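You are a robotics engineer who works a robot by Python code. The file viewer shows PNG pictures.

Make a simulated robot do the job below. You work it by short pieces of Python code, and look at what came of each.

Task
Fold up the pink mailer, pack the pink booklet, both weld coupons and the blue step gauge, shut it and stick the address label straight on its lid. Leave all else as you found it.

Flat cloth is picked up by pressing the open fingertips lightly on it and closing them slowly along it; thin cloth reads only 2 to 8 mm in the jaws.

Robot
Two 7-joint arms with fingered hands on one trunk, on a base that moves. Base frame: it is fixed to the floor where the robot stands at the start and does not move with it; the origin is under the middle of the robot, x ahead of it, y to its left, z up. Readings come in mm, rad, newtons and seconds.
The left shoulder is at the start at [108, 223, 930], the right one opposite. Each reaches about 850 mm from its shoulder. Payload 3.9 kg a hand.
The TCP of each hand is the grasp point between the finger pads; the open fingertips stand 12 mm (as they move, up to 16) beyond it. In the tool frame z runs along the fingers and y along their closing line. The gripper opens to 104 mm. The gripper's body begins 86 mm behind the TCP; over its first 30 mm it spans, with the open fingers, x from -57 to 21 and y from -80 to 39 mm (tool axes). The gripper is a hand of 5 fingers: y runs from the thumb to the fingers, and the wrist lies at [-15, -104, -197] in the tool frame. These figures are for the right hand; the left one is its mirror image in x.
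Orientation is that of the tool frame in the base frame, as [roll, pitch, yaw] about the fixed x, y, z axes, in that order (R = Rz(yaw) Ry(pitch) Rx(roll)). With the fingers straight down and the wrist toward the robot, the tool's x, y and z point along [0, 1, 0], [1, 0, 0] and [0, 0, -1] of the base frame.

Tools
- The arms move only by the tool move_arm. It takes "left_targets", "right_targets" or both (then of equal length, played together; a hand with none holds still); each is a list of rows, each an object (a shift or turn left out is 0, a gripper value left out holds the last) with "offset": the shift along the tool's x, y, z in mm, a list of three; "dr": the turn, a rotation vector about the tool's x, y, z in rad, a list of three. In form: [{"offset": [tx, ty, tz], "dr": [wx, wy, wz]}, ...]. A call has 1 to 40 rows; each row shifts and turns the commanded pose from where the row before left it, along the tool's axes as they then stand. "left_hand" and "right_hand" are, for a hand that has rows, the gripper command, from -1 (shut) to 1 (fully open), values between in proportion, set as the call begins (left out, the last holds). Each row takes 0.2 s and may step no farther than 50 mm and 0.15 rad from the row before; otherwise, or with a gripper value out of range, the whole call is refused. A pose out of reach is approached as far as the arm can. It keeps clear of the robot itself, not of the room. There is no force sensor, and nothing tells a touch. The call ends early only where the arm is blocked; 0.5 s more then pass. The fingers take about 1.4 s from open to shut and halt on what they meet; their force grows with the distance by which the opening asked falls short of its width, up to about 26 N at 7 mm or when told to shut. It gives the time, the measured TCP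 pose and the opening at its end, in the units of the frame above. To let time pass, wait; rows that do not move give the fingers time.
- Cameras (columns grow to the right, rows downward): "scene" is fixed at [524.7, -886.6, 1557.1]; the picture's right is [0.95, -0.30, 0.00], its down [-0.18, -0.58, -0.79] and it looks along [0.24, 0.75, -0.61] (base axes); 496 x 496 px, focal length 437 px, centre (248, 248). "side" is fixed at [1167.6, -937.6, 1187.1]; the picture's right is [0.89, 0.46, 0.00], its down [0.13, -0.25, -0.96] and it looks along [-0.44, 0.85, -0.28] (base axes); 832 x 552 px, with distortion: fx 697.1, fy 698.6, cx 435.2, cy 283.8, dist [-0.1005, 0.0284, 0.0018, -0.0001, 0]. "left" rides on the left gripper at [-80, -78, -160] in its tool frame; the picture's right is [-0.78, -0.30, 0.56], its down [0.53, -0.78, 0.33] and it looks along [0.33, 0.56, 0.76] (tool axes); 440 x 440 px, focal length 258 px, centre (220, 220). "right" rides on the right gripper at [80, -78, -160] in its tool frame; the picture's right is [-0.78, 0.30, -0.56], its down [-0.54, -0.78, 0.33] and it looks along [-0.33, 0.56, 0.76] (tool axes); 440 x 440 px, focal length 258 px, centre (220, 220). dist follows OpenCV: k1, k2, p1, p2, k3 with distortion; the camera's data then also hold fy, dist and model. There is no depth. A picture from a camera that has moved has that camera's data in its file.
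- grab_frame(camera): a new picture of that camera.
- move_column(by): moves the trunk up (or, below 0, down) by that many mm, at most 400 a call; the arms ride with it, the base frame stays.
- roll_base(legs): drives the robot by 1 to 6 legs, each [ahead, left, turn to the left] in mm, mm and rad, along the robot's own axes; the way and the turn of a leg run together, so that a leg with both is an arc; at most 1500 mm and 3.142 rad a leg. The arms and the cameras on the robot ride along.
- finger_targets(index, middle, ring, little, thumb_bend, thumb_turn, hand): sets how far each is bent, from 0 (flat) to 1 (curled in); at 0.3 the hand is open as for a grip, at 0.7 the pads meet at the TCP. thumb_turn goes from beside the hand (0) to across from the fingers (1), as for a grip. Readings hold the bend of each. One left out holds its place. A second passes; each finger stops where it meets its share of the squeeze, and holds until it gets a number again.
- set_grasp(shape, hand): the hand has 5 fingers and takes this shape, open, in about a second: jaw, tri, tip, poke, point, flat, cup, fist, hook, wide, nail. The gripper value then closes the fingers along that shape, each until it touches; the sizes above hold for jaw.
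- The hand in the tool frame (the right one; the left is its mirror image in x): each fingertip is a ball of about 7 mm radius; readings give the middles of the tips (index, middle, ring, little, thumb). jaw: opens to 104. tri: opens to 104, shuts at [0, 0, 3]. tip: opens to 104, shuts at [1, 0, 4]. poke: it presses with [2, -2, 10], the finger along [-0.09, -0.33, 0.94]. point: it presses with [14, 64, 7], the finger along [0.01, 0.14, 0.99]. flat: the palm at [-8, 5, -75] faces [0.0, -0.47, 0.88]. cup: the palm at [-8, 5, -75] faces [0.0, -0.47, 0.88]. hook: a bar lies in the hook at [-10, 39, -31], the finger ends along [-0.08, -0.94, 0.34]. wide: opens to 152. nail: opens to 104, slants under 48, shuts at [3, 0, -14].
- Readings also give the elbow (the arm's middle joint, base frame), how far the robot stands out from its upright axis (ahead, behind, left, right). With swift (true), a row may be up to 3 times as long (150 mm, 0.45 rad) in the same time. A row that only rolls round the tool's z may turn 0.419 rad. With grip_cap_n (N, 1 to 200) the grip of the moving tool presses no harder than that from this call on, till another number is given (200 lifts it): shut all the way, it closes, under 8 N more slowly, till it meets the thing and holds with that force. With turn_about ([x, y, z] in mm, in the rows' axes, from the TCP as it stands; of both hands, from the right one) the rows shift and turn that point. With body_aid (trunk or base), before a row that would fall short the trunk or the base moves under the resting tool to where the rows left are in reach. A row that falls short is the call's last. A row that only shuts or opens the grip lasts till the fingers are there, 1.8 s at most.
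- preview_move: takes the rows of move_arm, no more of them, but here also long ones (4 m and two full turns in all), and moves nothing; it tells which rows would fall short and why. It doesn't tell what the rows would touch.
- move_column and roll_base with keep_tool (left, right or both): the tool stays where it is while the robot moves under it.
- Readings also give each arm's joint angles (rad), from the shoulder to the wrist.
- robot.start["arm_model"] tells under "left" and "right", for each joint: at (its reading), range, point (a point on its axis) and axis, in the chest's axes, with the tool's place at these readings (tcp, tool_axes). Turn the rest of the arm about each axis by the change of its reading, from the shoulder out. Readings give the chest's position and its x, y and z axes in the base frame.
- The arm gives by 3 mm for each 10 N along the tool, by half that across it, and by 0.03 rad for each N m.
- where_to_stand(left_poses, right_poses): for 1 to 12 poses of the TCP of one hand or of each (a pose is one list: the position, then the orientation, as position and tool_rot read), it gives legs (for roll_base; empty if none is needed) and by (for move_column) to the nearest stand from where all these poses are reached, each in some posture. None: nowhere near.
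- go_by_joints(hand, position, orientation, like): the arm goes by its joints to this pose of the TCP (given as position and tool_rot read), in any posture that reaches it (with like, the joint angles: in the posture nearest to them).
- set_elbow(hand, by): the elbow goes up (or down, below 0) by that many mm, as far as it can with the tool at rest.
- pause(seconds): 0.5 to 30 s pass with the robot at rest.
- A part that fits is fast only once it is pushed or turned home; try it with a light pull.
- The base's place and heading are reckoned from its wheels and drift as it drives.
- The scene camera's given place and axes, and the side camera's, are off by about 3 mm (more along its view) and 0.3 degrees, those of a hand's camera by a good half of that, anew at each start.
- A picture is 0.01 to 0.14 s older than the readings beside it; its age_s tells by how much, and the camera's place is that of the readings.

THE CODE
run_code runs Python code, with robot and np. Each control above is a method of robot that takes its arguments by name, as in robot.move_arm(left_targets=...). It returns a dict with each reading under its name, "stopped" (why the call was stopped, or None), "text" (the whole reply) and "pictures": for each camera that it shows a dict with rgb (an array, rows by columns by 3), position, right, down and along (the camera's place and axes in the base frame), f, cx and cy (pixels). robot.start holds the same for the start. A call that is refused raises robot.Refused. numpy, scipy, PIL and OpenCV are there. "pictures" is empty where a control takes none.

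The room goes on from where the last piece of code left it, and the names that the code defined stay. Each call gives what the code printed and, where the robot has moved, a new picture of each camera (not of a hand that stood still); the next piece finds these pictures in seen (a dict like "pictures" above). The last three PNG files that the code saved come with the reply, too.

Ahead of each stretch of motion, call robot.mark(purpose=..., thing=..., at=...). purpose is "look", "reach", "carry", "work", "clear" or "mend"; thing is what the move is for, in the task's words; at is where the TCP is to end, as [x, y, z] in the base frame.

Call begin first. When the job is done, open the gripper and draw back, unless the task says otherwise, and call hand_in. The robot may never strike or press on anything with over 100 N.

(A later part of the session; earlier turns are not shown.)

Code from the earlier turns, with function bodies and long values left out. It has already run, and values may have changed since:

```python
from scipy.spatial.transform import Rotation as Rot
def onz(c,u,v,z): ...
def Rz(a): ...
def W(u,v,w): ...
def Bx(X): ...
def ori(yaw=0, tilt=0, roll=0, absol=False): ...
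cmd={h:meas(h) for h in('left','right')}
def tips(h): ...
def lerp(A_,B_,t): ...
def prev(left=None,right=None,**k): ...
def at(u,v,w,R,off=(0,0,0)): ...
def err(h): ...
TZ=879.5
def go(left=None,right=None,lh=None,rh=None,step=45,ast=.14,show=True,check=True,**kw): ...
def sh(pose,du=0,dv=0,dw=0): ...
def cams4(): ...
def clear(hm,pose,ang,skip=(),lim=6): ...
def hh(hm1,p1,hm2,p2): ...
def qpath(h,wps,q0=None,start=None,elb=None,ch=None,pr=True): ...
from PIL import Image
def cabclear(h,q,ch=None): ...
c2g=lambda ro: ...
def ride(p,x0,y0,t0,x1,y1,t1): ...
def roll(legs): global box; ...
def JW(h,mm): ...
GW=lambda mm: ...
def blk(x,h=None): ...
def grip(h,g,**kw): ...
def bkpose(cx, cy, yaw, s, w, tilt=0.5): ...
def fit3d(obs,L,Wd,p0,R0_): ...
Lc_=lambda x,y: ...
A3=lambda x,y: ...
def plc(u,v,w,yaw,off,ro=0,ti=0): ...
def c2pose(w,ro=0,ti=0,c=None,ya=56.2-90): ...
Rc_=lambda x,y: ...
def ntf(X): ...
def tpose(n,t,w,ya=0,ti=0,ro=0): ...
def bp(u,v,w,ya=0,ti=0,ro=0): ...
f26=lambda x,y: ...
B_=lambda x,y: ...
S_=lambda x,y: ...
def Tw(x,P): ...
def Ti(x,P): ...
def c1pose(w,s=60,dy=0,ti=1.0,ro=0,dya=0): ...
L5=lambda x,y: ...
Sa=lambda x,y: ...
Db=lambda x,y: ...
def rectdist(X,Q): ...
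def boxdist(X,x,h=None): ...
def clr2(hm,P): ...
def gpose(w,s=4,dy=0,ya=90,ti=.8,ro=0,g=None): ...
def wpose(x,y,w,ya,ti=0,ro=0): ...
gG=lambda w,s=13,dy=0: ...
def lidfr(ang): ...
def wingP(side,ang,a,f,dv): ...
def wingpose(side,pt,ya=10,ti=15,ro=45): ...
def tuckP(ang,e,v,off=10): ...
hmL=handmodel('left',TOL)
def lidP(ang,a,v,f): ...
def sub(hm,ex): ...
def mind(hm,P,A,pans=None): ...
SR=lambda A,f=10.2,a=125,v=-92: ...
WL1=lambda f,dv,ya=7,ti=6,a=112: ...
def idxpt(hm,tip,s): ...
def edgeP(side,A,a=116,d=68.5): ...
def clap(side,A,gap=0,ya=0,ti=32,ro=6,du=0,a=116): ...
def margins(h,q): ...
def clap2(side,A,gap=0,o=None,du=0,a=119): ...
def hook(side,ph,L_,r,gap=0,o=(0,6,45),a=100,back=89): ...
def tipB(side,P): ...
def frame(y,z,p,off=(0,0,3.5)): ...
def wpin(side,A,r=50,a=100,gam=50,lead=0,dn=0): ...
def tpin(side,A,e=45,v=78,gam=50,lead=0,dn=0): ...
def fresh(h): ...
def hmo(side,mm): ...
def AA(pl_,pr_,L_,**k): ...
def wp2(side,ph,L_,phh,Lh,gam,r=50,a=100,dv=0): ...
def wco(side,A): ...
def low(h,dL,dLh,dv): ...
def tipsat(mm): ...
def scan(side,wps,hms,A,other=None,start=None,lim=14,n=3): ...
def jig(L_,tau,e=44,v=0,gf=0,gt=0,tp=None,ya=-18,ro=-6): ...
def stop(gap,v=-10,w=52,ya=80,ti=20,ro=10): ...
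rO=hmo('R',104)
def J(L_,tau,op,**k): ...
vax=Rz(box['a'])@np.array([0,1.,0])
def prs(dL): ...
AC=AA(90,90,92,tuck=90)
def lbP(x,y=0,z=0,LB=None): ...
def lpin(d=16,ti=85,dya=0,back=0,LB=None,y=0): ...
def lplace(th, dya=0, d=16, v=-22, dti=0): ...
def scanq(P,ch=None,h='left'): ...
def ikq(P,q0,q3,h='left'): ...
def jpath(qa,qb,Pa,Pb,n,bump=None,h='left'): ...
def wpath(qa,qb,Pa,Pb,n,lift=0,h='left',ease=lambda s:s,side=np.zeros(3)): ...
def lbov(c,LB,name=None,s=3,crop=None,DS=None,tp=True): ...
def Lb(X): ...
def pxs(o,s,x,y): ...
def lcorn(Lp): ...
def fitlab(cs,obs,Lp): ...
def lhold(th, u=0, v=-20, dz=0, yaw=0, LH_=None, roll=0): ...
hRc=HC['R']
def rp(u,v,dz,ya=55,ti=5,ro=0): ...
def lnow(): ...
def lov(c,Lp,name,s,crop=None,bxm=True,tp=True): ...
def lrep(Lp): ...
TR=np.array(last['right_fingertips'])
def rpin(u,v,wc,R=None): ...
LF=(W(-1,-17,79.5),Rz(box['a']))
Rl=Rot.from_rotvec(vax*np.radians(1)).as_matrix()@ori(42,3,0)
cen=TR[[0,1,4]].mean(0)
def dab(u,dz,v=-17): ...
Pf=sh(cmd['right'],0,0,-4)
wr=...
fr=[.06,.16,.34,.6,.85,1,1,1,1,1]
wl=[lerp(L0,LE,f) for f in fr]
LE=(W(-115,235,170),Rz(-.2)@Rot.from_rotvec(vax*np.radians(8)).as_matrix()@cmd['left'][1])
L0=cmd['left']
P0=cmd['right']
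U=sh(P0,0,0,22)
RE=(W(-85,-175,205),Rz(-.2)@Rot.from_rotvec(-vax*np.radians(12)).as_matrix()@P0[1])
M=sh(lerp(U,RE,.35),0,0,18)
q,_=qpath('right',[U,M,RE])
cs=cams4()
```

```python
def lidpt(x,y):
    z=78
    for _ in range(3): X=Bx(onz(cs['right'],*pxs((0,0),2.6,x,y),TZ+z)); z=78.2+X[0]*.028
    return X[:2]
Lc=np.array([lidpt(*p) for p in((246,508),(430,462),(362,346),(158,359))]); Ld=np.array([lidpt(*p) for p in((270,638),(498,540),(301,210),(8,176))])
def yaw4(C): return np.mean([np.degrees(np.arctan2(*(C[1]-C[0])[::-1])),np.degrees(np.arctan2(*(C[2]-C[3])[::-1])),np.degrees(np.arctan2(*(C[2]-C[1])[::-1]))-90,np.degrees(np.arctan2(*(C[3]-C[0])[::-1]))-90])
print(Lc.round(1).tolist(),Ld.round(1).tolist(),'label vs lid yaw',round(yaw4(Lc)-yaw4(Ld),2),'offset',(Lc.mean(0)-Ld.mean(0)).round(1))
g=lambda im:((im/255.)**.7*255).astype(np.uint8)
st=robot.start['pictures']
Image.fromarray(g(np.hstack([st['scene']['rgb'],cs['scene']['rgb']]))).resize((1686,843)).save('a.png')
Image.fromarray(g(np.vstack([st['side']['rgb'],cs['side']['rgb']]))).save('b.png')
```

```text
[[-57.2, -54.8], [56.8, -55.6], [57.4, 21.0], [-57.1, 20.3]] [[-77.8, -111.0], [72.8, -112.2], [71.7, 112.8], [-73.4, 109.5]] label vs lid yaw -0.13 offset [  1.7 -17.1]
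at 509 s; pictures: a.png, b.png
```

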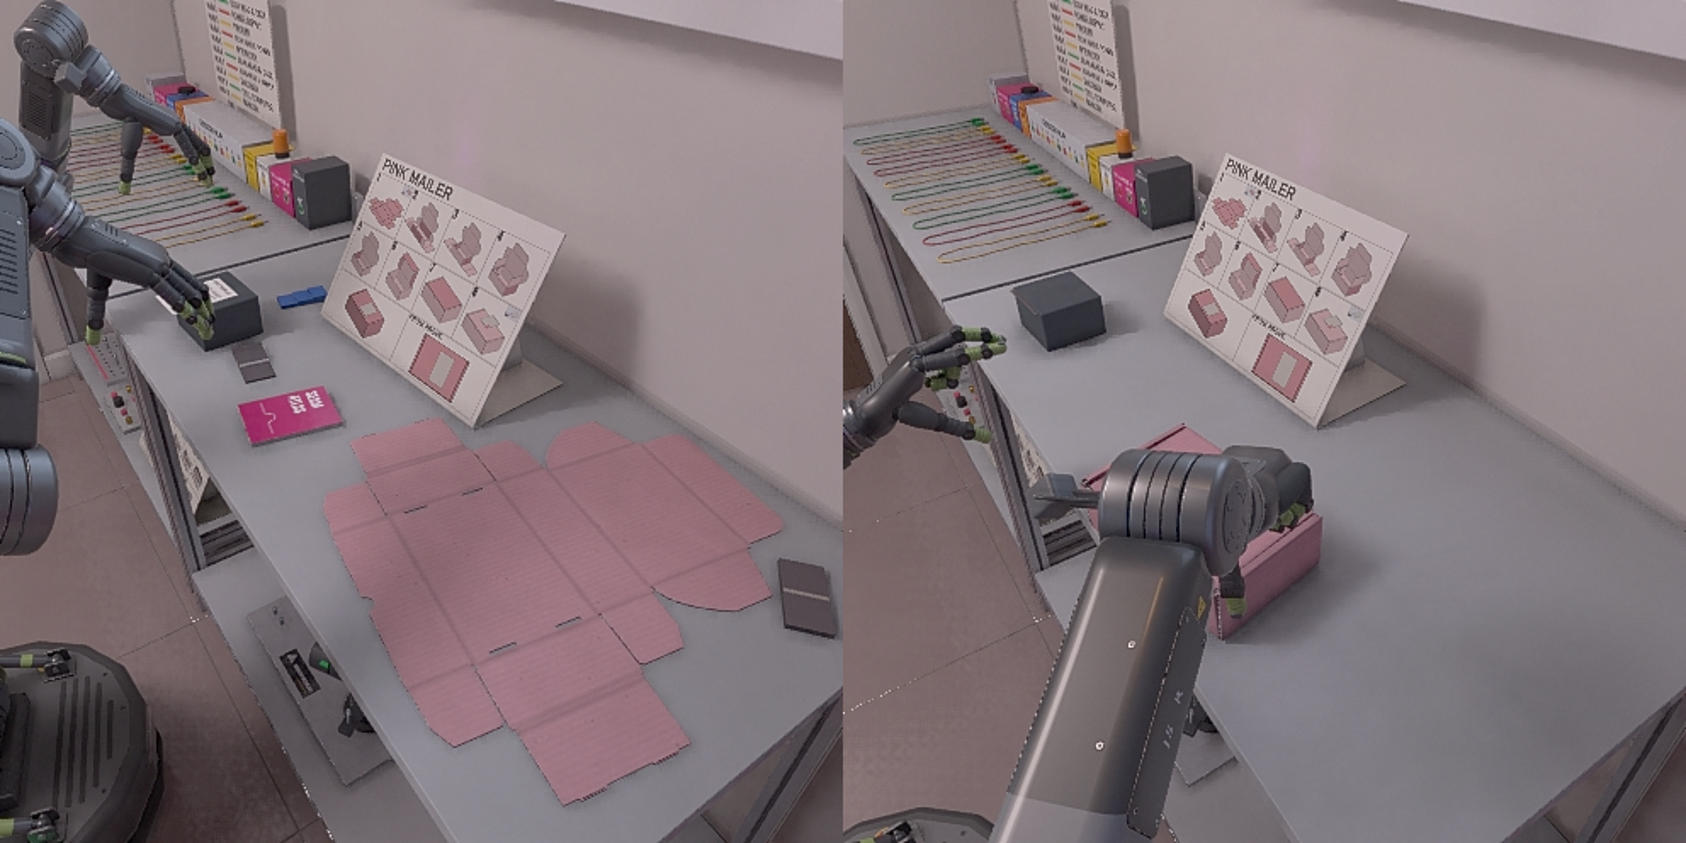

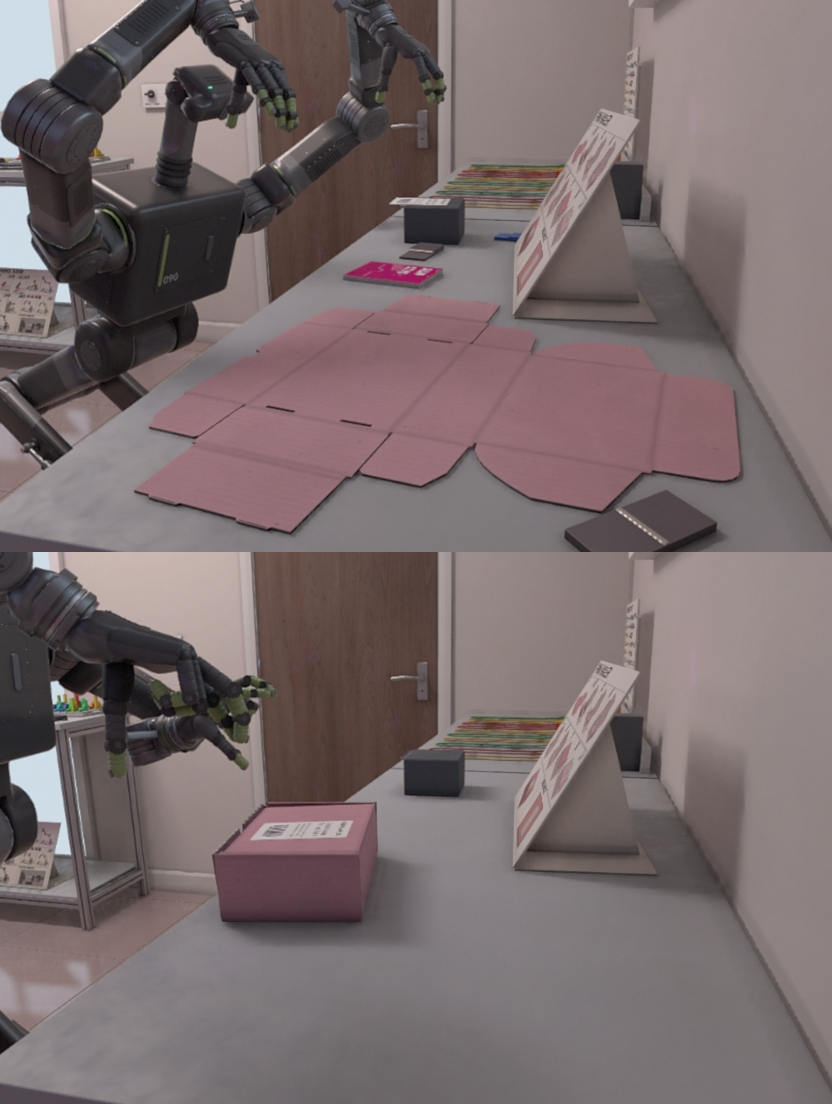

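Request:
hand_in()

```text
Handed in.
```

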